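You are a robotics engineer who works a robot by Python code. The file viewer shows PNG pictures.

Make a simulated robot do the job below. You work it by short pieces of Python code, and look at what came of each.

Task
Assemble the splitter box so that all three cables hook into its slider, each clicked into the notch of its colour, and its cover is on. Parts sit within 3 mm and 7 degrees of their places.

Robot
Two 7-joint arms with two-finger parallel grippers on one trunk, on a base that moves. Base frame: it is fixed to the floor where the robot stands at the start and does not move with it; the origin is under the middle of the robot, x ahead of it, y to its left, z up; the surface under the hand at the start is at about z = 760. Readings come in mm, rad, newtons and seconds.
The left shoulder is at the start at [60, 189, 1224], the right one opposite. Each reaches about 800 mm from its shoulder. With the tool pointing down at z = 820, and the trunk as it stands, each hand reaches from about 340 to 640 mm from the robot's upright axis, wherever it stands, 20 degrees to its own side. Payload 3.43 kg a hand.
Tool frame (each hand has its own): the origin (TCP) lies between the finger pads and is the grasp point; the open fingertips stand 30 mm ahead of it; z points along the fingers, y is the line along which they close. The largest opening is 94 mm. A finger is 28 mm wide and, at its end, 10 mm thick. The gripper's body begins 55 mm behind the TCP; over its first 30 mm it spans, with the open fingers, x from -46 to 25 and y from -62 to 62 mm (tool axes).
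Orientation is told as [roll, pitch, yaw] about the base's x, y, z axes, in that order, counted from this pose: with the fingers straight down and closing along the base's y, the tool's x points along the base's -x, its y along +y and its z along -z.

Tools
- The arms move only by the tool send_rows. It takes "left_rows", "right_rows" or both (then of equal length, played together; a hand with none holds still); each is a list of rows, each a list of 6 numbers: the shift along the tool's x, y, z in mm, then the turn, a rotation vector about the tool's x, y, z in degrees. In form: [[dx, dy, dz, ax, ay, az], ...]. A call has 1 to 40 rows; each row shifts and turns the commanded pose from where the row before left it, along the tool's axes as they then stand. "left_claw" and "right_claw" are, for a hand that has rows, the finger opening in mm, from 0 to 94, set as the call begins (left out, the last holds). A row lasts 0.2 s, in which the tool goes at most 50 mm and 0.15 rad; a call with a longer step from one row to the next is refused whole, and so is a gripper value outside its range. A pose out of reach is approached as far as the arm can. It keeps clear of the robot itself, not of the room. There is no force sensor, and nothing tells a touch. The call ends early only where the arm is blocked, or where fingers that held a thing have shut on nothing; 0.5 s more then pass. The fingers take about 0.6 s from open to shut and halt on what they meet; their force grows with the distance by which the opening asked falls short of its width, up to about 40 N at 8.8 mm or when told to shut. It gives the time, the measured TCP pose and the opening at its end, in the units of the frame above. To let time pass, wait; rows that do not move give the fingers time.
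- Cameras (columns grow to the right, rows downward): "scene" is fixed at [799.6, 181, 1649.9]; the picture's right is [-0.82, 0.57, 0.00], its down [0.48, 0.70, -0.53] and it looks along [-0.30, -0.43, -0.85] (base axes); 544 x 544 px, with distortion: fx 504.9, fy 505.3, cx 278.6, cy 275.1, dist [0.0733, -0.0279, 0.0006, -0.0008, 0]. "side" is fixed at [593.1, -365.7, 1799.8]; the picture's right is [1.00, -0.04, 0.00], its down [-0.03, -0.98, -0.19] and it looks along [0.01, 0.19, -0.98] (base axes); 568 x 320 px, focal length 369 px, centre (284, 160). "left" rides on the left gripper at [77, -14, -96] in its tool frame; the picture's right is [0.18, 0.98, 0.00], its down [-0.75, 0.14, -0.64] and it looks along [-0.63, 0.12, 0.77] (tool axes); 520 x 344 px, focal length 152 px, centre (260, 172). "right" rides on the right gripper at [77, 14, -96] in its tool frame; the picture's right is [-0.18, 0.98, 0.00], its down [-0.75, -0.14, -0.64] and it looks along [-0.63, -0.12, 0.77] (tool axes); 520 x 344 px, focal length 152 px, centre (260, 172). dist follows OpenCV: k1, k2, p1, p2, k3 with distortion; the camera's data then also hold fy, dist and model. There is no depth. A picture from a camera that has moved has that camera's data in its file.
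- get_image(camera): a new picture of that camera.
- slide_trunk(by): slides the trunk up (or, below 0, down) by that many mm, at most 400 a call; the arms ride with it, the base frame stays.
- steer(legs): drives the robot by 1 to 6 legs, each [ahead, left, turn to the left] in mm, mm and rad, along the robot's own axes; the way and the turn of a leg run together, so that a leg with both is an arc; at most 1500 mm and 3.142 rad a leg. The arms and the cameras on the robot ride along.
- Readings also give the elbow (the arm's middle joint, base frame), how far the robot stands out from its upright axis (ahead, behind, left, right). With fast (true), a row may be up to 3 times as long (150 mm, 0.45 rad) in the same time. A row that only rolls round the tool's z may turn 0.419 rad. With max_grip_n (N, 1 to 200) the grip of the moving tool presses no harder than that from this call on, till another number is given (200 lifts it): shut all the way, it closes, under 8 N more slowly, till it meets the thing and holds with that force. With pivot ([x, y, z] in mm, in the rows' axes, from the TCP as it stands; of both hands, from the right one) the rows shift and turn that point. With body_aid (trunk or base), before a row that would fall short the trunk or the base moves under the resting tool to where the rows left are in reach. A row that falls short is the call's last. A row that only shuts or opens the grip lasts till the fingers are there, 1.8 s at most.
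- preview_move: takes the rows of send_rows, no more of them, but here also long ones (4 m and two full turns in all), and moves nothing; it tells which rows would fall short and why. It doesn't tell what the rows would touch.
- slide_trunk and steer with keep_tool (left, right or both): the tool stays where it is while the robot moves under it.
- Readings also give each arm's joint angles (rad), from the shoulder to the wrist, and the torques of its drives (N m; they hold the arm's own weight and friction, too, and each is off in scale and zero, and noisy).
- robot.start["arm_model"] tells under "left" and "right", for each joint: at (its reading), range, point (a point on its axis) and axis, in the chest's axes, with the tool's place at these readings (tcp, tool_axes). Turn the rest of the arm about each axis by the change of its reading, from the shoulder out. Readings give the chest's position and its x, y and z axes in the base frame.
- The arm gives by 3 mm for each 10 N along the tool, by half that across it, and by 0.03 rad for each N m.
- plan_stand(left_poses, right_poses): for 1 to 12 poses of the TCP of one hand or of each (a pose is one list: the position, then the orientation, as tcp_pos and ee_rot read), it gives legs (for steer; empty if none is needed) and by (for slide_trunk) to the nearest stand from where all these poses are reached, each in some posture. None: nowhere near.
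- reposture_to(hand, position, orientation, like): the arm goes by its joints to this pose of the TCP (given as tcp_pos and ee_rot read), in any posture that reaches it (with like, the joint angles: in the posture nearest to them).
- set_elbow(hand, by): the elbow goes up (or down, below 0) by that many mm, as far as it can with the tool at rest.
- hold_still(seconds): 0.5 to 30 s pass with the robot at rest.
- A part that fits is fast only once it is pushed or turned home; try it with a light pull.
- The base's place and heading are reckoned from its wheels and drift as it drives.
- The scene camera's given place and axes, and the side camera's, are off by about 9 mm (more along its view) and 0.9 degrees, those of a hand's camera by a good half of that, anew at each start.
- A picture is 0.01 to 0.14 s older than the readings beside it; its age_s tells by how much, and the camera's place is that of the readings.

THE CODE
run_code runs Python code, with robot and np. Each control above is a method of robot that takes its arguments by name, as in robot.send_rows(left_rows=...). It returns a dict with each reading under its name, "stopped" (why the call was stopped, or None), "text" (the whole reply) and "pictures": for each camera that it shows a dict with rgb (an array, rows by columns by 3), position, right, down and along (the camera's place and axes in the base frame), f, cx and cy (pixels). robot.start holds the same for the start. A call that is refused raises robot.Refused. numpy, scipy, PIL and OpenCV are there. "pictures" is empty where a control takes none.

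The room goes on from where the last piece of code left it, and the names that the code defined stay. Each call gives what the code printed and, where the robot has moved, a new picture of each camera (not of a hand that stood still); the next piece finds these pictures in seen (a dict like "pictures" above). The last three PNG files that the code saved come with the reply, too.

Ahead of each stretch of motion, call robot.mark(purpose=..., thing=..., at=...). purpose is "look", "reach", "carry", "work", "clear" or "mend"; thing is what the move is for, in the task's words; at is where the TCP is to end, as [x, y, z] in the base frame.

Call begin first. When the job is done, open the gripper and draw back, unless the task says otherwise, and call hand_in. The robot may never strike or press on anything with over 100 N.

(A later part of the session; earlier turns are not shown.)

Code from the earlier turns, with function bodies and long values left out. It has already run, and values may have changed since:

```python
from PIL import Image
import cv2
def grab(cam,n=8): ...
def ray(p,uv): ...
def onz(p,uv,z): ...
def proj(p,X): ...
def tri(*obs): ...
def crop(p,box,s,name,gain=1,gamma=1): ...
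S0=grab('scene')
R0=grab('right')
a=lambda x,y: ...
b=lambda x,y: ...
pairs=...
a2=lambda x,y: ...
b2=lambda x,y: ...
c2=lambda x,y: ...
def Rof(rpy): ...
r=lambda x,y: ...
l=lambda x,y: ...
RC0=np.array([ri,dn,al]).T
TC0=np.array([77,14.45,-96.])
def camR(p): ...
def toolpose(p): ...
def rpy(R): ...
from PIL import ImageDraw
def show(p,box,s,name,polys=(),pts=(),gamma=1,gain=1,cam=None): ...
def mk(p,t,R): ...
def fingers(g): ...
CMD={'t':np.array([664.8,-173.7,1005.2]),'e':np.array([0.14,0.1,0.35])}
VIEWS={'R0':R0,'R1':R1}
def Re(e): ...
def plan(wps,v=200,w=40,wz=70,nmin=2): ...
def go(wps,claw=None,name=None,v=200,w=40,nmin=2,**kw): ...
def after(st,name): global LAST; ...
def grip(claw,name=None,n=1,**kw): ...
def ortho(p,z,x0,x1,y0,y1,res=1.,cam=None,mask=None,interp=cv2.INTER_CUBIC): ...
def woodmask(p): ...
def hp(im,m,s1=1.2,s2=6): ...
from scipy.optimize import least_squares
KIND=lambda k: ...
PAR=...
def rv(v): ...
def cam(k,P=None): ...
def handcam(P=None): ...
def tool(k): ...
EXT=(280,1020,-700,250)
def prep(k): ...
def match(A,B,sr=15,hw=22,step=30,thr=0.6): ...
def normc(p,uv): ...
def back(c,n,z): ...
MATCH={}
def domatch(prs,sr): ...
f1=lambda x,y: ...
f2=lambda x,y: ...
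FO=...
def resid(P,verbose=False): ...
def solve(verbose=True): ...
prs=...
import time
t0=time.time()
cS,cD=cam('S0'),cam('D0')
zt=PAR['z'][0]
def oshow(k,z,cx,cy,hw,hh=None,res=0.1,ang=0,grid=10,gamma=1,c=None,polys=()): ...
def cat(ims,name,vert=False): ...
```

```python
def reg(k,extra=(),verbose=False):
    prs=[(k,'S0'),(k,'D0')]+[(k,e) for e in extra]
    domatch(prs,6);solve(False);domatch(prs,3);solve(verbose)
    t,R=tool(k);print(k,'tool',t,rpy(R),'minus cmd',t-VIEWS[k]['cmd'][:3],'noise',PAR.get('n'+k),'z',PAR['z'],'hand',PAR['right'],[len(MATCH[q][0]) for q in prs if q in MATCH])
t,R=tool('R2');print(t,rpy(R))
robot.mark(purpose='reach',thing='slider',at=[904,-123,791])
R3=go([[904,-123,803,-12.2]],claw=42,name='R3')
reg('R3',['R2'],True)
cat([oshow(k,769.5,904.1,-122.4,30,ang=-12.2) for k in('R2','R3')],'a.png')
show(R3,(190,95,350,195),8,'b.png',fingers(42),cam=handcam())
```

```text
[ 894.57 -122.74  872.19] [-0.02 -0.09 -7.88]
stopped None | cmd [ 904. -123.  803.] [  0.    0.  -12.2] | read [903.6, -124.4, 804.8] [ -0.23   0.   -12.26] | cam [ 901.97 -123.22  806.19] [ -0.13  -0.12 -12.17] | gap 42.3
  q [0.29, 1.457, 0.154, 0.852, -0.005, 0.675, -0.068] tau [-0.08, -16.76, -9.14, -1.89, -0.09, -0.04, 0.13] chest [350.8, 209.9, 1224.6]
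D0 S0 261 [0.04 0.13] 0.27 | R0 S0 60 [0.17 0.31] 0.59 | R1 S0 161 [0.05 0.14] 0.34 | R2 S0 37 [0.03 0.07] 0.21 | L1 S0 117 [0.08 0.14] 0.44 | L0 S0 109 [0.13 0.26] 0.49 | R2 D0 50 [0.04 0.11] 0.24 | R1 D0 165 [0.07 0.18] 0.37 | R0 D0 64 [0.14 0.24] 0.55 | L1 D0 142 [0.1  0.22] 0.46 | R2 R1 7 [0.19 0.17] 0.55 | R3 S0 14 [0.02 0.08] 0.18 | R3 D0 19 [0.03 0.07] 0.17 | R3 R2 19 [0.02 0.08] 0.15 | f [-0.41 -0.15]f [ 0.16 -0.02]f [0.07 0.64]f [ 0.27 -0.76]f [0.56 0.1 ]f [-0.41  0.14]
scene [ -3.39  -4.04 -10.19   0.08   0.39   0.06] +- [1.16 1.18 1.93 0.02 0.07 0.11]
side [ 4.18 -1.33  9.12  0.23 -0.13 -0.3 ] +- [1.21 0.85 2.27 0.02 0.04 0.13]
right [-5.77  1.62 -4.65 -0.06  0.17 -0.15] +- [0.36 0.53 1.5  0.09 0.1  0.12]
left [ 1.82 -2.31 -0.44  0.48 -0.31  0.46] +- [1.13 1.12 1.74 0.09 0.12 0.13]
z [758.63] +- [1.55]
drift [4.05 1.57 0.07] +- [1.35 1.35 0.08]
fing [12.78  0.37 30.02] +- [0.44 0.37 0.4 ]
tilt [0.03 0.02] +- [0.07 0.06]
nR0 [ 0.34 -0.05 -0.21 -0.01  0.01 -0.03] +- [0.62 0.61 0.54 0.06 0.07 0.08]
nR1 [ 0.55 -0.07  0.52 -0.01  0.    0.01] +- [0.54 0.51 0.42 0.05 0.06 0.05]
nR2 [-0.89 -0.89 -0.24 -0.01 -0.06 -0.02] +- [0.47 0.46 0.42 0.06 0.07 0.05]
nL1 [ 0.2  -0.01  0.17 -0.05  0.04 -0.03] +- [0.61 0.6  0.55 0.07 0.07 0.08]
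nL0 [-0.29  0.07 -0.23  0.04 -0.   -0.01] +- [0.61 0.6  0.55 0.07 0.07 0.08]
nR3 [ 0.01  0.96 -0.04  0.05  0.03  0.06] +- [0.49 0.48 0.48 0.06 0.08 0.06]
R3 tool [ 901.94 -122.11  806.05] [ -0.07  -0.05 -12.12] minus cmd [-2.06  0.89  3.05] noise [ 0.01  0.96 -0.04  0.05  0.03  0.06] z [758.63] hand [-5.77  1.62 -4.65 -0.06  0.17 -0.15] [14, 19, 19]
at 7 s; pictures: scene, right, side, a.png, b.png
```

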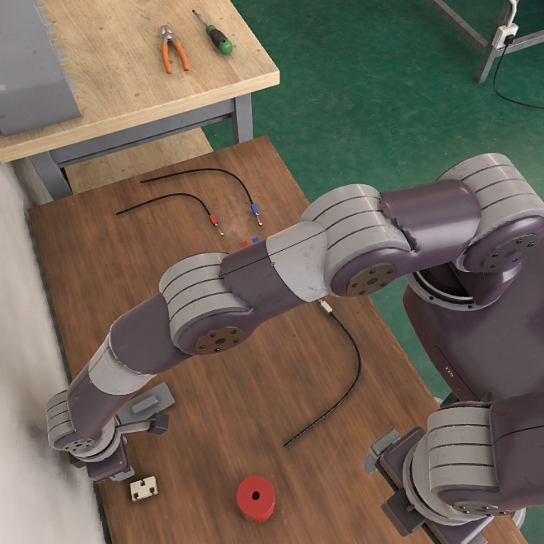

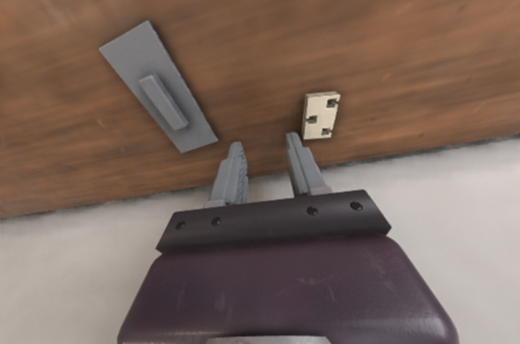

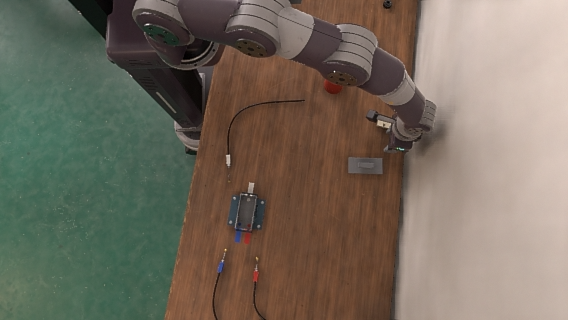

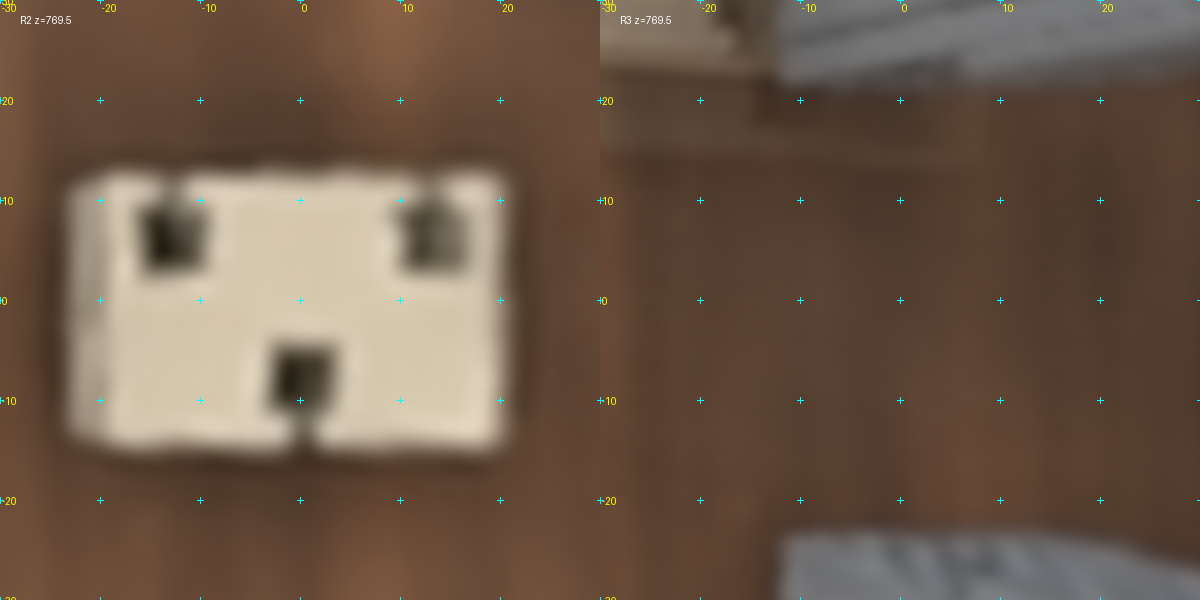

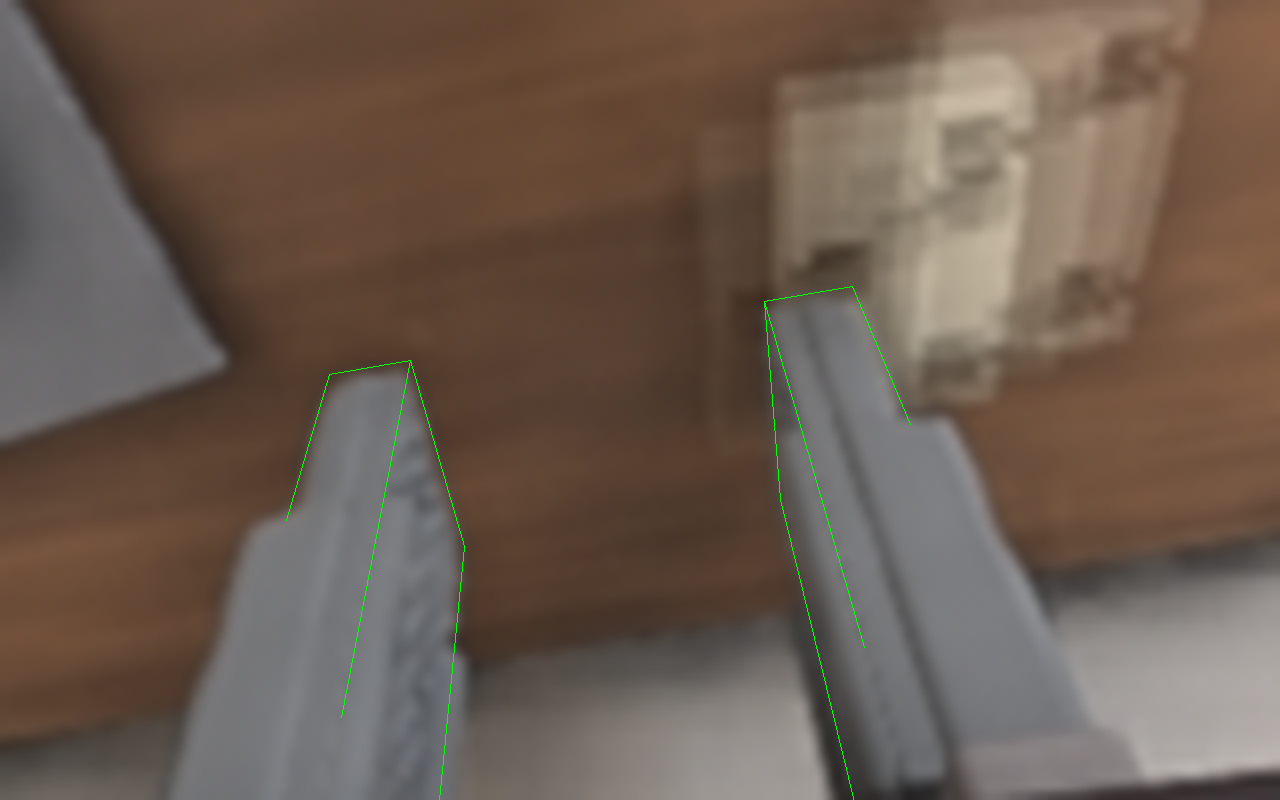

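```python
def snap(name):
    p=grab('right');p['cmd']=np.r_[CMD['t'],CMD['e']];p['st']={k:v for k,v in LAST.items() if k!='pictures'};VIEWS[name]=p;return p
pa=snap('R4');pb=grab('right');print(abs(pa['rgb']-pb['rgb']).max())
S4=grab('scene');D4=grab('side')
for q in [q for q in MATCH if 'R3' in q]: del MATCH[q]
del PAR['nR3']
reg('R4',['R2'])
print(onz(cam('R4'),(320,117),770))
crop(pa,(220,70,380,170),8,'b.png')
c_=onz(cam('R4'),(320,119),770)
cat([oshow('R4',770,*c_[:2],30,ang=-12.2),oshow('S0',770,*c_[:2],30,ang=-12.2)],'a.png');print(c_)
Image.fromarray(np.clip(128+2*(S4['rgb']-S0['rgb']),0,255).astype(np.uint8)).resize((1088,1088)).save('c.png')
```

```text
4.5
R4 tool [ 902.11 -122.13  805.91] [ -0.06  -0.1  -12.1 ] minus cmd [-1.89  0.87  2.91] noise [-0.32  1.23  0.24  0.04  0.    0.06] z [758.12] hand [-5.73  1.57 -4.71 -0.08  0.15 -0.13] [12, 16, 16]
[893.15 -66.   770.  ]
[895.   -66.27 770.  ]
at 7 s; pictures: b.png, a.png, c.png
```

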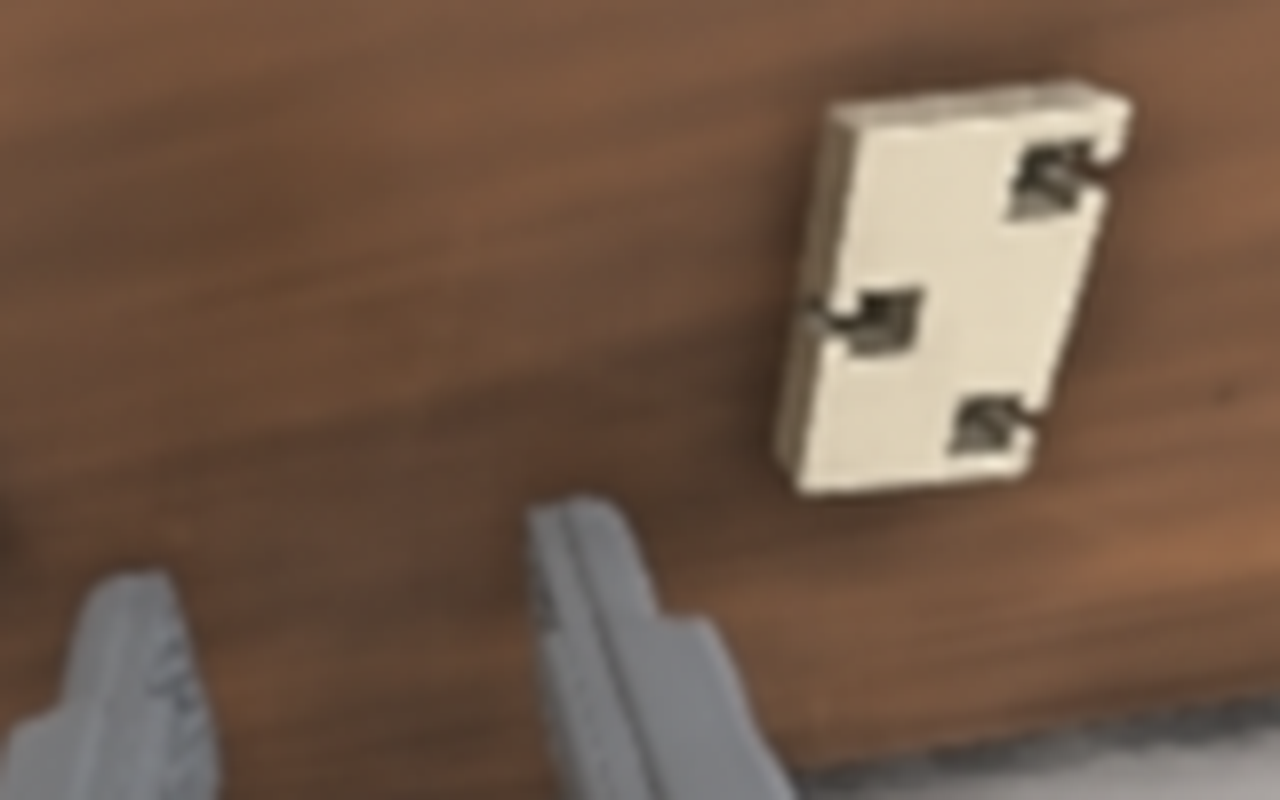

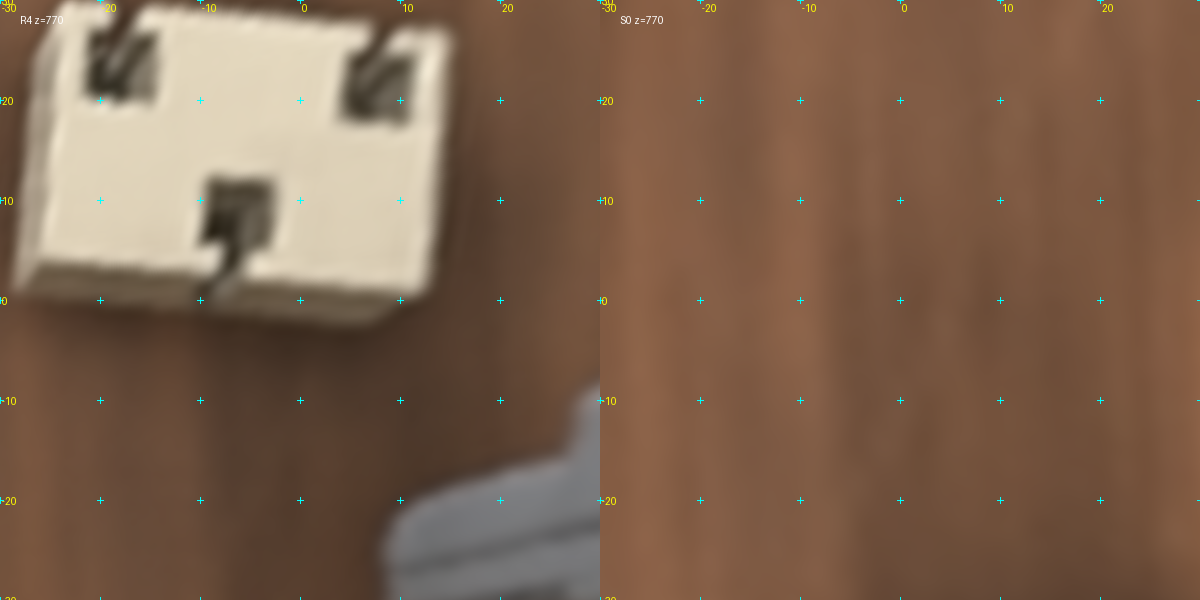

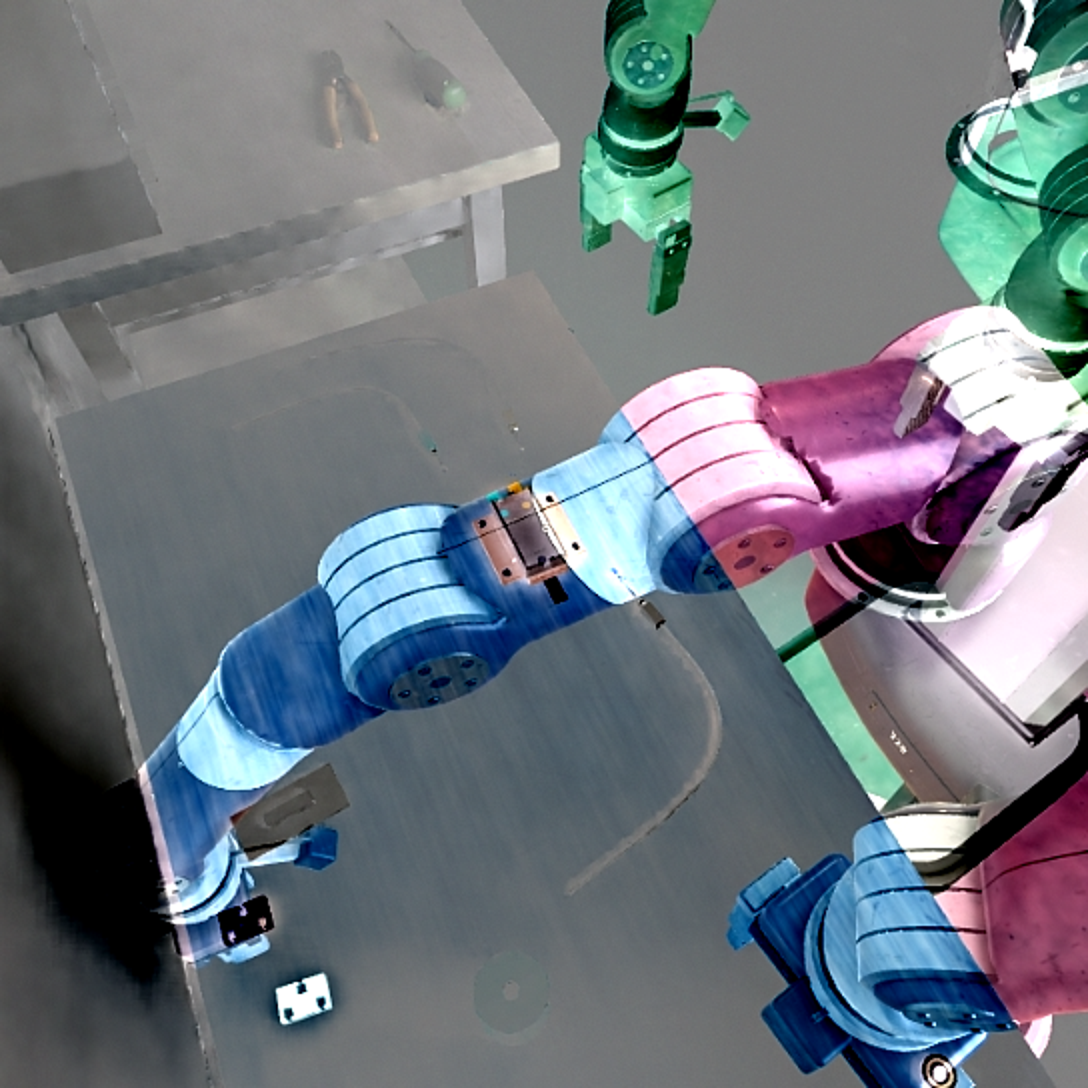

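```python
VIEWS['S4']=S4;VIEWS['D4']=D4
def rot2(a_): a_=np.radians(a_);return np.array([[np.cos(a_),-np.sin(a_)],[np.sin(a_),np.cos(a_)]])
sc=c_[:2]+rot2(-12.2)@[-5.7,15.5];print(sc)
rect=lambda w,h,x=0,y=0:[(x-w/2,y-h/2),(x+w/2,y-h/2),(x+w/2,y+h/2),(x-w/2,y+h/2),(x-w/2,y-h/2)]
SLP=[rect(39,26),rect(7,7,-13,7),rect(7,7,13,7),rect(7,7,0,-7)]
cat([oshow(k,769,*sc,28,ang=-16.9,res=.08,polys=SLP) for k in('R4','S4')],'a.png')
```

```text
[892.71 -49.91]
at 7 s; pictures: a.png
```

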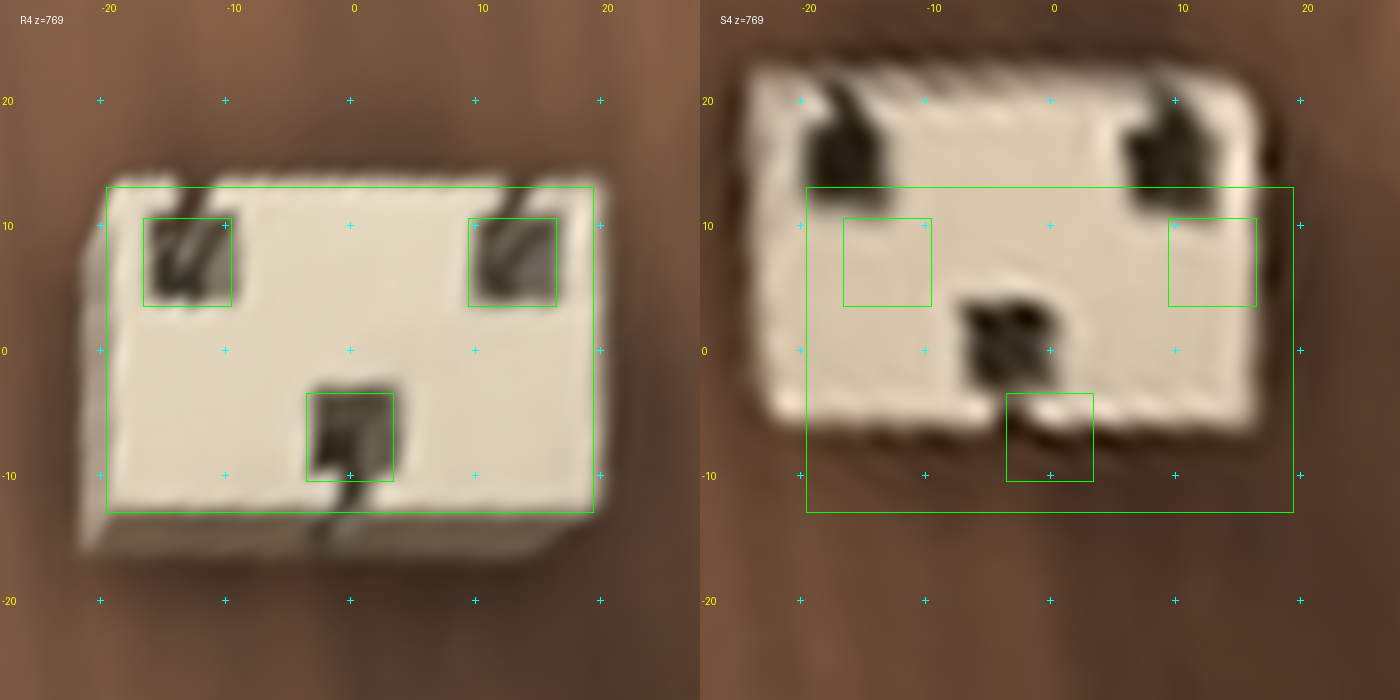

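```python
st=robot.hold_still(seconds=0.5);print(st['clock'])
after(st,'R5');VIEWS['S5']=grab('scene')
reg('R5',['R2'])
cat([oshow(k,769,*sc,28,ang=-16.9,res=.08,polys=SLP) for k in('R5','S5')],'a.png')
```

```text
7.5
stopped None | cmd [ 904. -123.  803.] [  0.    0.  -12.2] | read [903.6, -124.4, 804.5] [ -0.23  -0.17 -12.15] | cam [ 902.84 -122.67  805.16] [ -0.16  -0.09 -12.1 ] | gap 42.3
  q [0.291, 1.459, 0.155, 0.852, -0.005, 0.672, -0.07] tau [0.33, -16.11, -9.43, -2.4, -0.11, 0.04, 0.1] chest [350.6, 210.0, 1224.6]
R5 tool [ 902.57 -122.13  805.56] [ -0.12  -0.06 -12.12] minus cmd [-1.43  0.87  2.56] noise [-0.28  0.56  0.4   0.   -0.   -0.02] z [757.96] hand [-5.68  1.55 -4.82 -0.08  0.12 -0.11] [13, 17, 17]
at 8 s; pictures: scene, side, a.png
```

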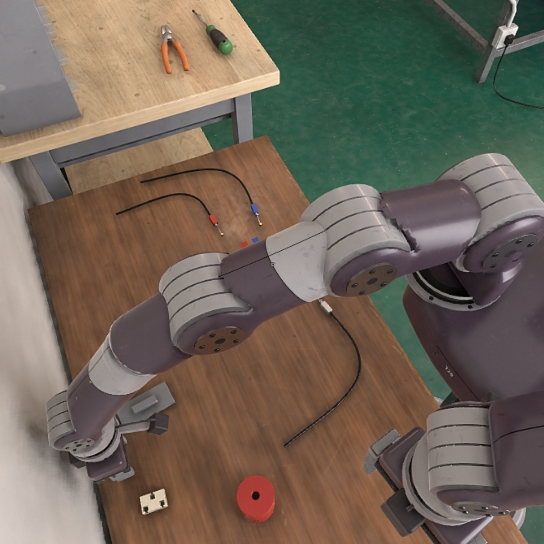

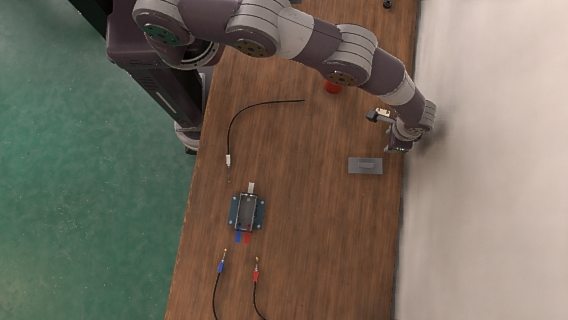

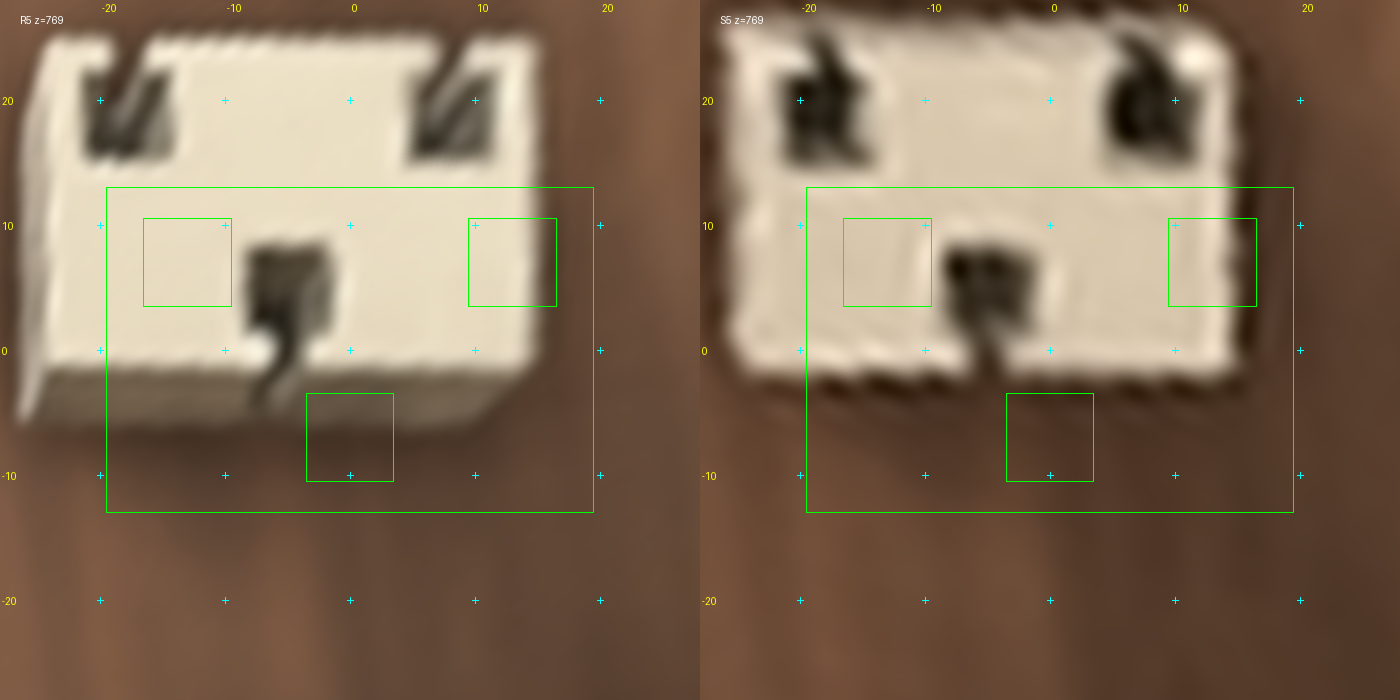

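```python
sc=sc+rot2(-16.9)@[-4.9,11.8];print(sc)
robot.mark(purpose='reach',thing='slider',at=[891.5,-37.2,791])
R6=go([[896,-70,810,-15.5],[892.7,-38.1,806,-17],[892.7,-38.1,789,-17]],name='R6',v=110)
reg('R6',['R2','R5'])
cat([oshow(k,769,*sc,28,ang=-16.9,res=.08,polys=SLP) for k in('R6','R5')],'a.png')
```

```text
[891.45 -37.2 ]
stopped None | cmd [892.7 -38.1 789. ] [  0.   0. -17.] | read [891.0, -38.1, 790.3] [ -0.06   0.11 -16.96] | cam [890.01 -37.15 790.59] [  0.     0.16 -16.92] | gap 42.3
  q [0.131, 1.386, 0.243, 0.963, 0.0, 0.548, 0.173] tau [0.22, -15.37, -8.81, -1.75, -0.06, -0.08, 0.09] chest [350.8, 209.9, 1224.6]
R6 tool [890.71 -37.67 790.88] [  0.05   0.16 -16.95] minus cmd [-1.99  0.43  1.88] noise [ 0.69 -0.48  0.15 -0.   -0.02 -0.03] z [757.88] hand [-5.73  1.58 -4.77 -0.07  0.16 -0.14] [7, 15, 11, 4]
at 9 s; pictures: scene, right, side, a.png
```

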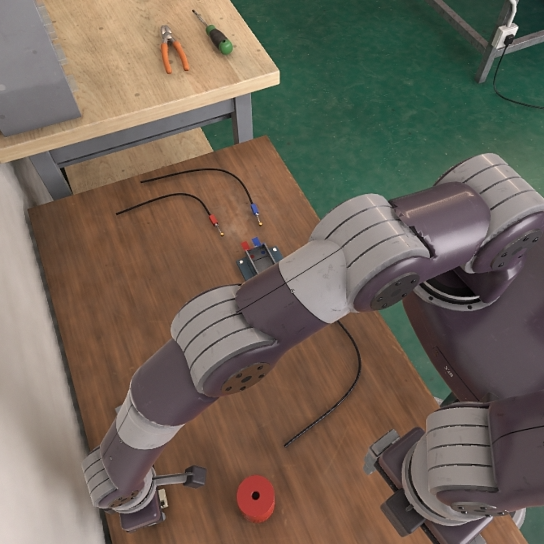

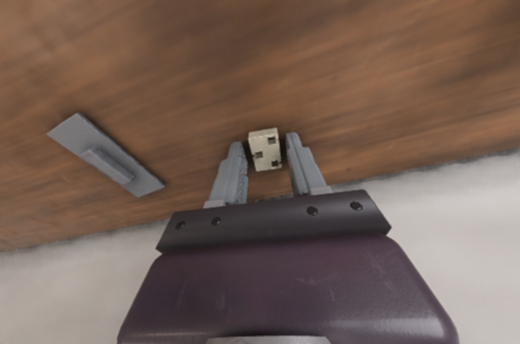

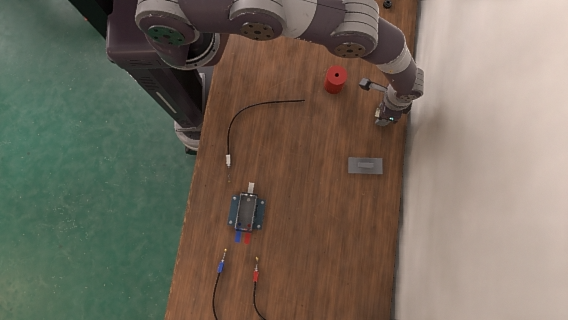

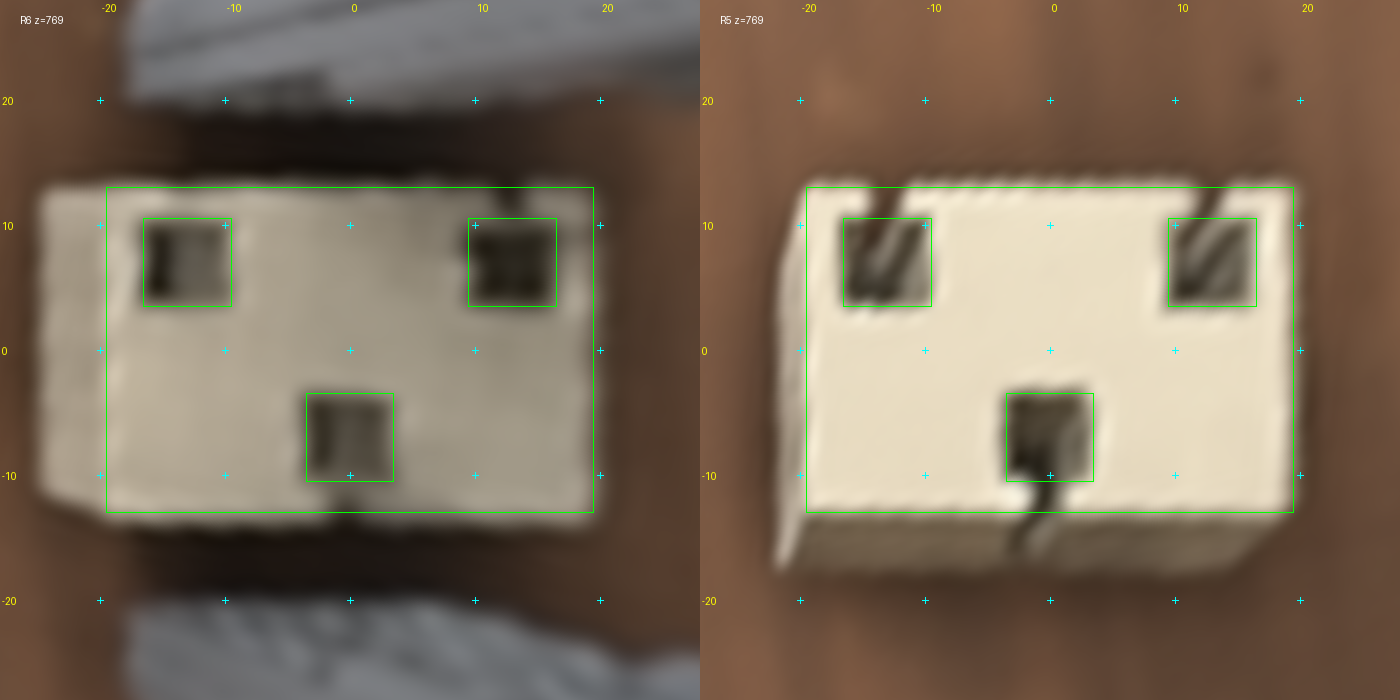

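```python
R7=grip(0,'R7',max_grip_n=25)
reg('R7',['R6'])
cat([oshow(k,769,*sc,28,ang=-16.9,res=.08,polys=SLP) for k in('R6','R7')],'a.png')
cS,cD=cam('S0'),cam('D0')
T={k:tri((cS,u),(cD,v))[0] for k,(u,v) in pairs.items()}
rowsI=[]
for n in 'BRW':
    d_=T['ball'+n]-T['f'+n];an=np.degrees(np.arctan2(d_[1],d_[0]));m=T['f'+n][:2]+rot2(an)@[20,0];print(n,T['f'+n],T['ball'+n],an)
    rowsI.append(np.hstack([np.array(oshow(k,765,*m,52,15,ang=an,res=.15,gamma=.8)) for k in ('S0','R1' if n=='R' else 'R0')]))
cat(rowsI,'b.png',True)
```

```text
stopped None | cmd [892.7 -38.1 789. ] [  0.   0. -17.] | read [891.3, -38.2, 790.2] [ -0.06   0.06 -16.96] | cam [890.26 -37.32 790.52] [  0.01   0.06 -16.94] | gap 25.2
  q [0.131, 1.386, 0.243, 0.963, 0.0, 0.546, 0.173] tau [0.12, -15.84, -8.74, -2.01, -0.18, -0.14, 0.16] chest [350.6, 210.3, 1224.6]
R7 tool [890.9  -37.65 791.09] [  0.07   0.03 -16.96] minus cmd [-1.8   0.45  2.09] noise [ 0.57 -0.33  0.33  0.01 -0.05 -0.02] z [757.82] hand [-5.77  1.6  -4.76 -0.07  0.18 -0.16] [8, 17, 17]
B [ 423.66 -452.12  766.88] [ 436.66 -408.01  767.27] 73.58391142496096
R [ 516.66 -477.58  768.13] [ 521.16 -432.29  767.22] 84.32382221878599
W [ 443.99 -158.45  768.65] [ 446.65 -221.5   766.13] -87.58273775169849
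at 10 s; pictures: scene, right, side, a.png, b.png
```

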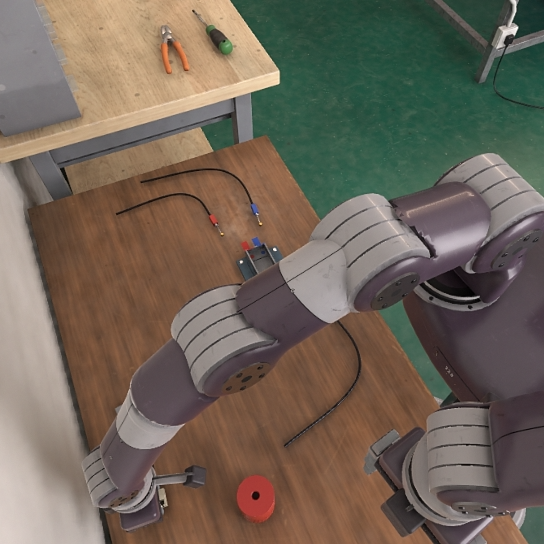

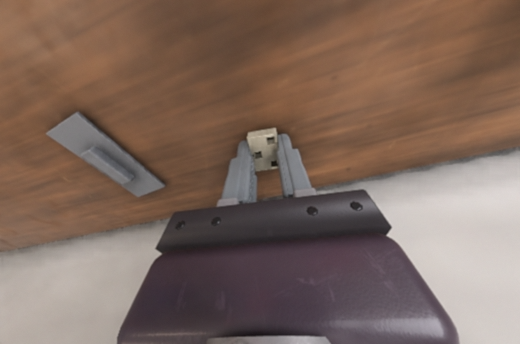

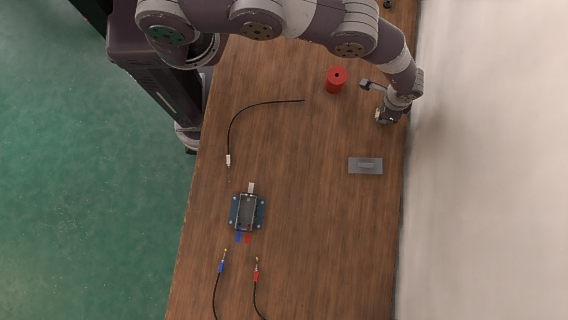

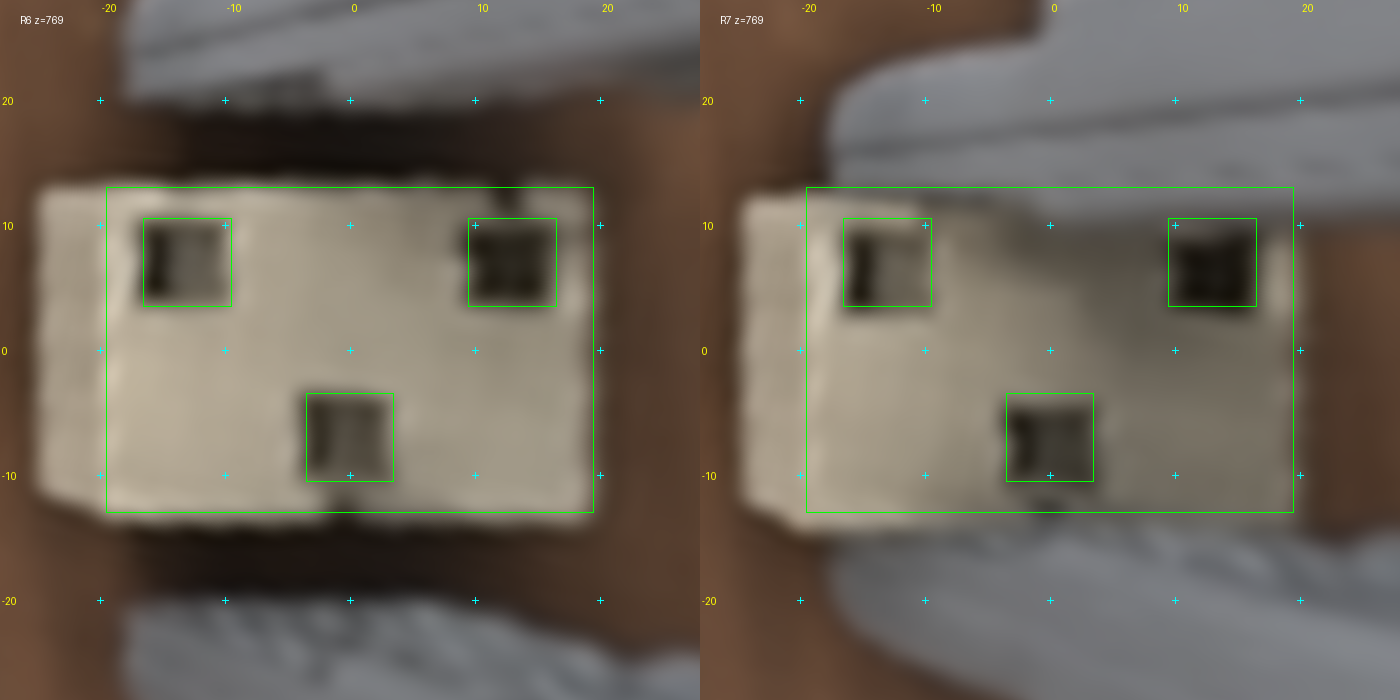

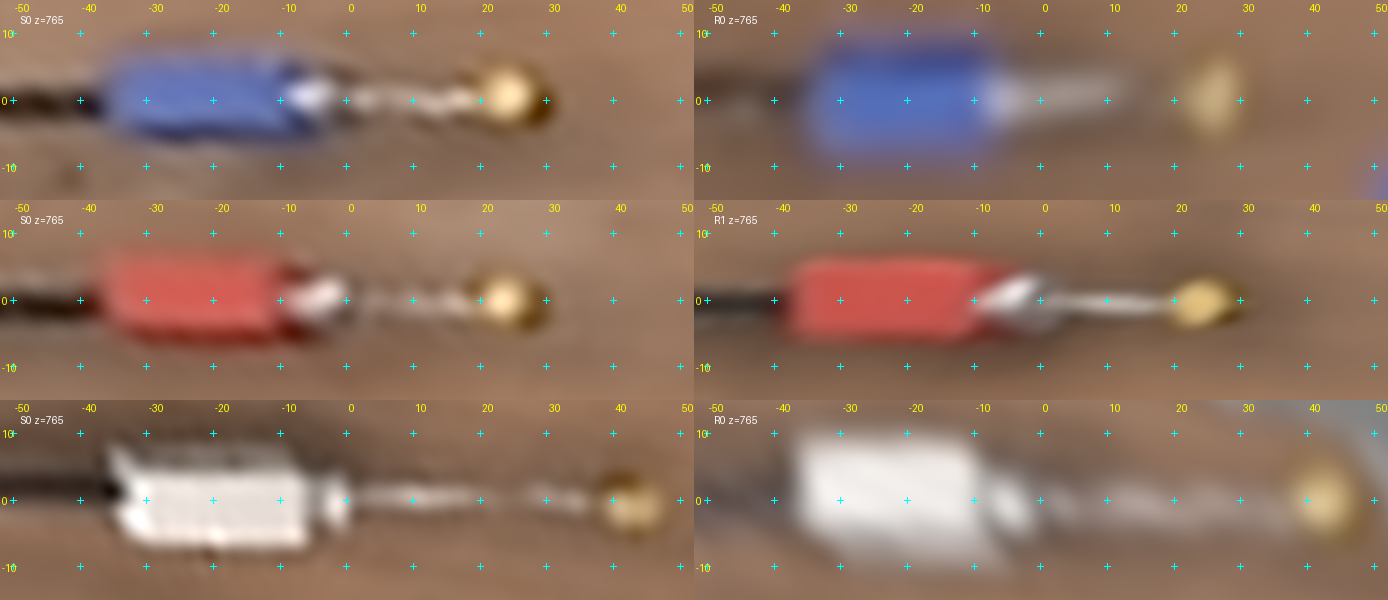

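```python
wps=[[888,-39,815,-17],[820,-80,850,-30],[560,-270,855,-172],[492.3,-317.4,832,-190.2]]
rows,_=plan(wps,v=200,w=40);print(len(rows),robot.preview_move(right_rows=rows)['text'])
robot.mark(purpose='carry',thing='slider',at=[492,-317,800])
R8=go(wps,name='R8')
VIEWS['S8']=grab('scene')
reg('R8',['R1','R0'],True)
crop(R8,(190,90,350,190),8,'a.png')
```

```text
25 every row is in reach
stopped None | cmd [ 492.3 -317.4  832. ] [   0.     0.  -190.2] | read [491.7, -317.2, 832.7] [  0.06   0.23 169.6 ] | cam [ 490.7  -315.83  833.46] [  0.     0.18 169.75] | gap 25.2
  q [1.344, 0.911, 0.545, 1.59, 0.028, 0.093, 1.958] tau [-0.16, -12.51, -7.13, 0.48, -0.19, -0.1, 0.14] chest [349.5, 210.0, 1223.4]
D0 S0 261 [0.04 0.13] 0.27 | R0 S0 60 [0.18 0.32] 0.6 | R1 S0 161 [0.05 0.14] 0.34 | R2 S0 37 [0.03 0.07] 0.2 | L1 S0 117 [0.08 0.15] 0.45 | L0 S0 109 [0.13 0.26] 0.49 | R2 D0 50 [0.04 0.11] 0.25 | R1 D0 165 [0.07 0.18] 0.37 | R0 D0 64 [0.14 0.25] 0.54 | L1 D0 142 [0.1  0.22] 0.46 | R2 R1 7 [0.18 0.18] 0.54 | R4 S0 12 [0.02 0.06] 0.15 | R4 D0 16 [0.03 0.07] 0.18 | R4 R2 16 [0.01 0.06] 0.14 | R5 S0 13 [0.02 0.08] 0.16 | R5 D0 17 [0.06 0.13] 0.24 | R5 R2 17 [0.03 0.06] 0.17 | R6 S0 7 [0.03 0.11] 0.2 | R6 D0 15 [0.06 0.09] 0.29 | R6 R2 11 [0.03 0.06] 0.17 | R6 R5 4 [0.03 0.05] 0.14 | R7 S0 8 [0.05 0.12] 0.24 | R7 D0 17 [0.06 0.11] 0.29 | R7 R6 17 [0.02 0.06] 0.16 | R8 S0 23 [0.06 0.13] 0.39 | R8 D0 25 [0.06 0.15] 0.36 | R8 R1 15 [0.03 0.09] 0.21 | R8 R0 4 [0.15 0.09] 0.54 | f [-0.16 -0.02]f [-0.32 -0.  ]f [0.56 1.24]f [-0.12 -0.2 ]f [0.35 0.26]f [-0.38  0.13]
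scene [ -1.43  -5.76 -13.7    0.08   0.45   0.16] +- [0.78 0.82 1.38 0.02 0.06 0.09]
side [ 1.23 -2.45  5.06  0.23 -0.11 -0.19] +- [0.77 0.6  1.55 0.02 0.04 0.1 ]
right [-5.82  1.72 -8.06 -0.06  0.13 -0.02] +- [0.26 0.52 0.94 0.06 0.07 0.09]
left [ 3.57 -1.5  -3.6   0.49 -0.34  0.57] +- [0.9  0.98 1.22 0.08 0.1  0.11]
z [760.21] +- [1.13]
drift [2.51 1.99 0.07] +- [1.16 1.06 0.08]
fing [13.4   1.05 30.09] +- [0.39 0.29 0.4 ]
tilt [-0.02 -0.  ] +- [0.05 0.04]
nR0 [ 0.21  0.06 -0.36 -0.01  0.04 -0.01] +- [0.61 0.6  0.47 0.05 0.06 0.08]
nR1 [ 0.16  0.34  0.38 -0.02  0.03  0.03] +- [0.48 0.38 0.36 0.04 0.06 0.04]
nR2 [-0.76 -0.96 -0.76 -0.01 -0.04 -0.  ] +- [0.36 0.34 0.28 0.05 0.07 0.04]
nL1 [ 0.06  0.16  0.24 -0.04  0.04 -0.04] +- [0.61 0.59 0.54 0.07 0.07 0.08]
nL0 [-0.18 -0.04 -0.22  0.04 -0.   -0.02] +- [0.61 0.6  0.54 0.07 0.07 0.08]
nR4 [-0.55  1.24 -0.12  0.03  0.03  0.09] +- [0.36 0.37 0.31 0.06 0.08 0.04]
nR5 [-0.68  0.76  0.26  0.01  0.02  0.01] +- [0.36 0.36 0.3  0.05 0.08 0.04]
nR6 [ 0.53 -0.52  0.11 -0.   -0.01 -0.02] +- [0.36 0.39 0.32 0.07 0.08 0.05]
nR7 [ 0.56 -0.45  0.38  0.   -0.05 -0.02] +- [0.37 0.39 0.33 0.08 0.08 0.05]
nR8 [ 0.62 -0.6  -0.   -0.06 -0.01 -0.06] +- [0.65 0.58 0.34 0.08 0.08 0.04]
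R8 tool [ 491.36 -316.45  833.42] [  0.08   0.21 169.69] minus cmd [-0.94  0.95  1.42] noise [ 0.62 -0.6  -0.   -0.06 -0.01 -0.06] z [760.21] hand [-5.82  1.72 -8.06 -0.06  0.13 -0.02] [23, 25, 15, 4]
at 16 s; pictures: scene, right, side, a.png
```

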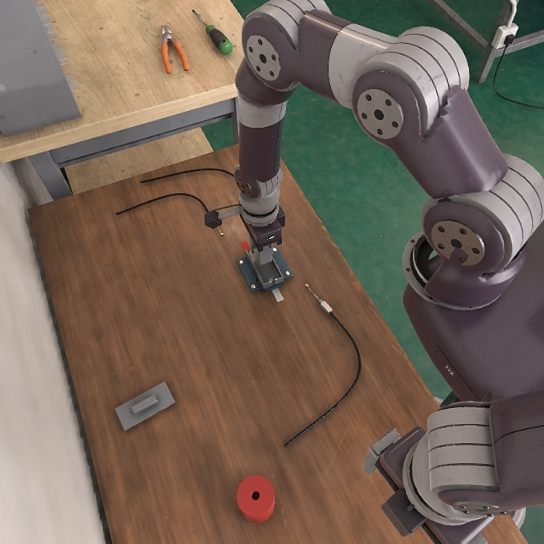

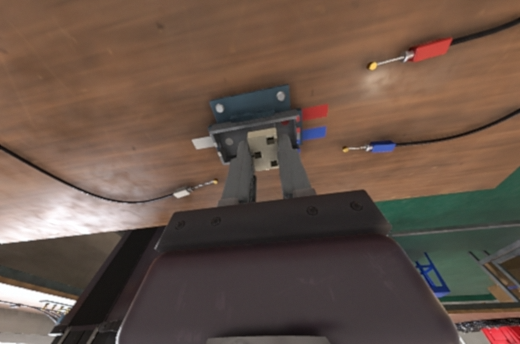

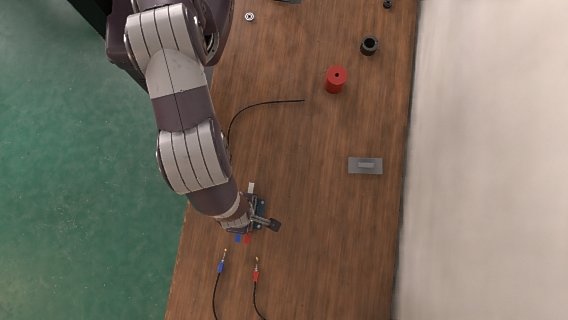

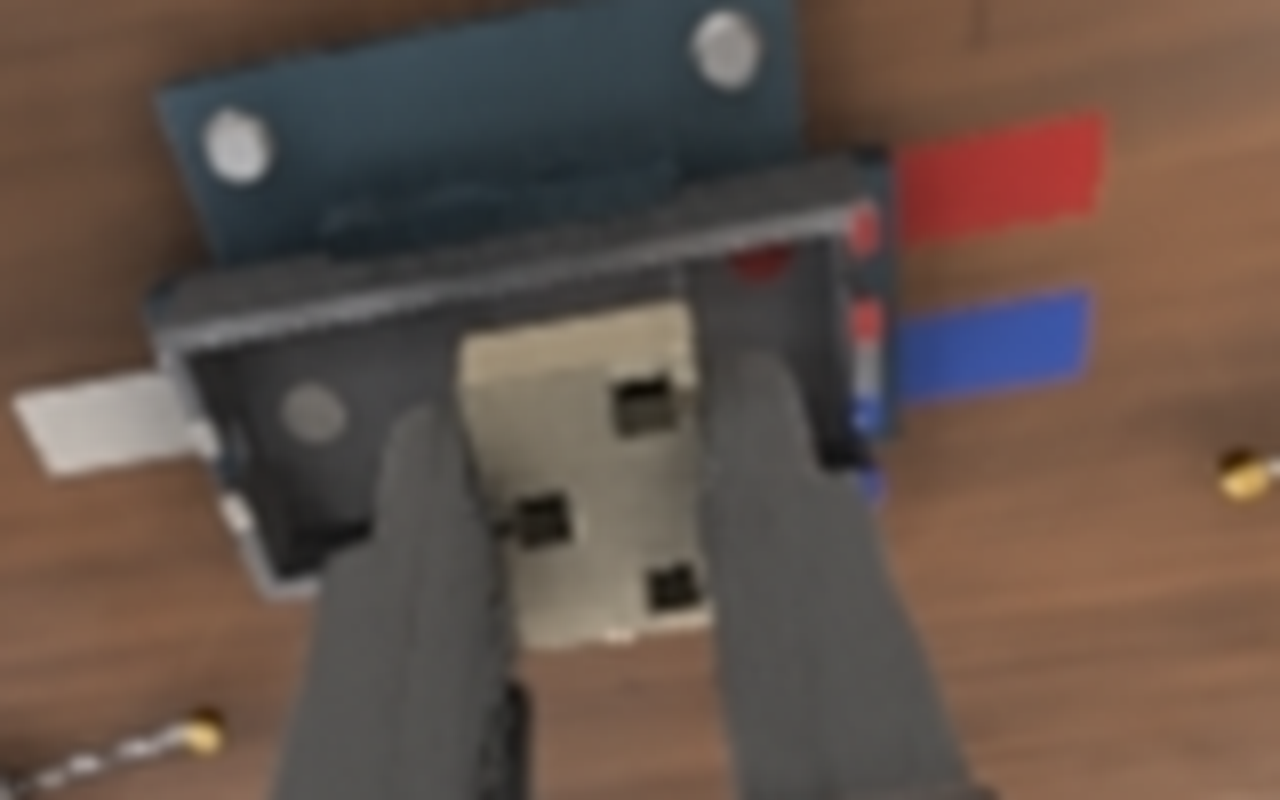

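```python
import inspect
def resid(P,verbose=False):
    r=[];cs={k:cam(k,P) for k in {k for q in MATCH for k in q}};z=P['z'][0]
    for (a_,b_),(na,nb,W) in MATCH.items():
        d=back(cs[a_],na,z)-back(cs[b_],nb,z);e=np.einsum('nij,nj->ni',W,d)
        n=np.linalg.norm(e,axis=1,keepdims=True)+1e-9;r.append((e*np.sqrt(4*np.log1p(n*n/4))/n).ravel())
    h=handcam(P);w,o,zt=P['fing']
    for g,sx,sy,uv,s in FO:
        e=proj(h,[sx*w,sy*(g/2+o),zt])[0]-uv;r.append(e/s)
        if verbose: print('f',e,end='')
    r+=[(P['fing']-[13.5,0.7,30])/[1.,1,.4],P['scene']/[6,6,9,.6,.6,.6],P['side']/[6,6,9,.6,.6,.6],P['right']/[3.5,3.5,6,.35,.35,.35],P['left']/[3.5,3.5,6,.35,.35,.35],(P['z']-760)/8,P['drift']/[6,6,.5],P['tilt']/.08]
    for k in P:
        if k[0]=='n': r.append(P[k]/[.6,.6,.6,.06,.06,.06])
    return np.concatenate(r)
solve()
g8=lambda x,y:(190+x/8,90+y/8)
cS,cD,c8=cam('S0'),cam('D0'),cam('R8')
for k,w in [('s2',g8(727,50)),('s3',g8(238,148)),('tagW1',g8(12,397)),('tagW2',g8(49,476)),('c3',g8(172,343)),('c4',g8(274,590)),('c2',g8(862,212))]:
    u,v=pairs[k];print(k,*tri((cS,u),(cD,v),(c8,w)))
print('dW',*tri((cS,a(531,630)),(cD,b(340,417)),(c8,g8(314,413))))
bc=np.array([492.8,-306.5]);ba=-10.2
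BP=[rect(46,95),rect(40,89)]
cat([oshow(k,z,*bc,30,55,res=.11,ang=ba,gamma=.7,polys=BP) for k,z in(('S0',784),('R8',784),('R1',784))],'a.png')
```

```text
f [-0.32 -0.07]f [-0.27 -0.03]f [0.31 1.02]f [-0.09 -0.42]f [0.03 0.25]f [-0.16  0.06]
scene [ -0.87  -6.44 -14.4    0.08   0.42   0.12] +- [0.74 0.8  1.26 0.02 0.05 0.08]
side [ 1.11 -2.62  4.13  0.24 -0.12 -0.24] +- [0.72 0.56 1.43 0.02 0.04 0.09]
right [-5.87  2.08 -9.12 -0.04  0.17 -0.05] +- [0.24 0.52 0.95 0.05 0.07 0.08]
left [ 3.6  -1.27 -4.85  0.5  -0.32  0.56] +- [0.79 0.9  1.18 0.06 0.08 0.09]
z [761.23] +- [1.11]
drift [2.85 1.67 0.07] +- [1.03 0.93 0.05]
fing [13.37  1.51 30.09] +- [0.37 0.33 0.4 ]
tilt [-0.03 -0.01] +- [0.04 0.04]
nR0 [ 0.21  0.   -0.43 -0.01  0.03 -0.01] +- [0.52 0.51 0.4  0.03 0.04 0.05]
nR1 [ 0.29  0.23  0.36 -0.02  0.01  0.03] +- [0.42 0.34 0.31 0.03 0.04 0.02]
nR2 [-0.58 -0.92 -0.72 -0.01 -0.02 -0.  ] +- [0.3  0.3  0.24 0.03 0.05 0.02]
nL1 [ 0.1   0.08  0.23 -0.04  0.02 -0.01] +- [0.52 0.51 0.47 0.04 0.05 0.05]
nL0 [-0.18  0.02 -0.22  0.04 -0.01 -0.  ] +- [0.52 0.51 0.47 0.04 0.05 0.05]
nR4 [-0.49  1.3  -0.13  0.02  0.01  0.08] +- [0.29 0.32 0.27 0.04 0.05 0.03]
nR5 [-0.62  0.79  0.27  0.01  0.01  0.01] +- [0.29 0.31 0.26 0.04 0.05 0.03]
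nR6 [ 0.52 -0.53  0.15 -0.   -0.01 -0.02] +- [0.31 0.32 0.27 0.05 0.05 0.03]
nR7 [ 0.6  -0.46  0.45  0.   -0.03 -0.02] +- [0.31 0.33 0.28 0.05 0.05 0.04]
nR8 [ 0.14 -0.52 -0.05 -0.04  0.01 -0.06] +- [0.57 0.5  0.29 0.05 0.05 0.03]
s2 [ 524.19 -346.26  769.6 ] [0.29, 0.16, 0.35]
s3 [ 535.8  -281.07  768.79] [0.29, 0.72, 0.48]
tagW1 [ 513.41 -225.07  761.41] [0.85, 0.7, 0.38]
tagW2 [ 499.02 -222.44  761.77] [0.33, 0.61, 0.36]
c3 [ 520.95 -265.1   785.19] [0.27, 1.24, 1.12]
c4 [ 477.72 -257.38  784.25] [0.53, 0.78, 0.6]
c2 [ 505.31 -355.8   785.46] [0.71, 0.93, 0.64]
dW [ 497.61 -272.57  770.25] [0.27, 0.44, 0.21]
at 16 s; pictures: a.png
```

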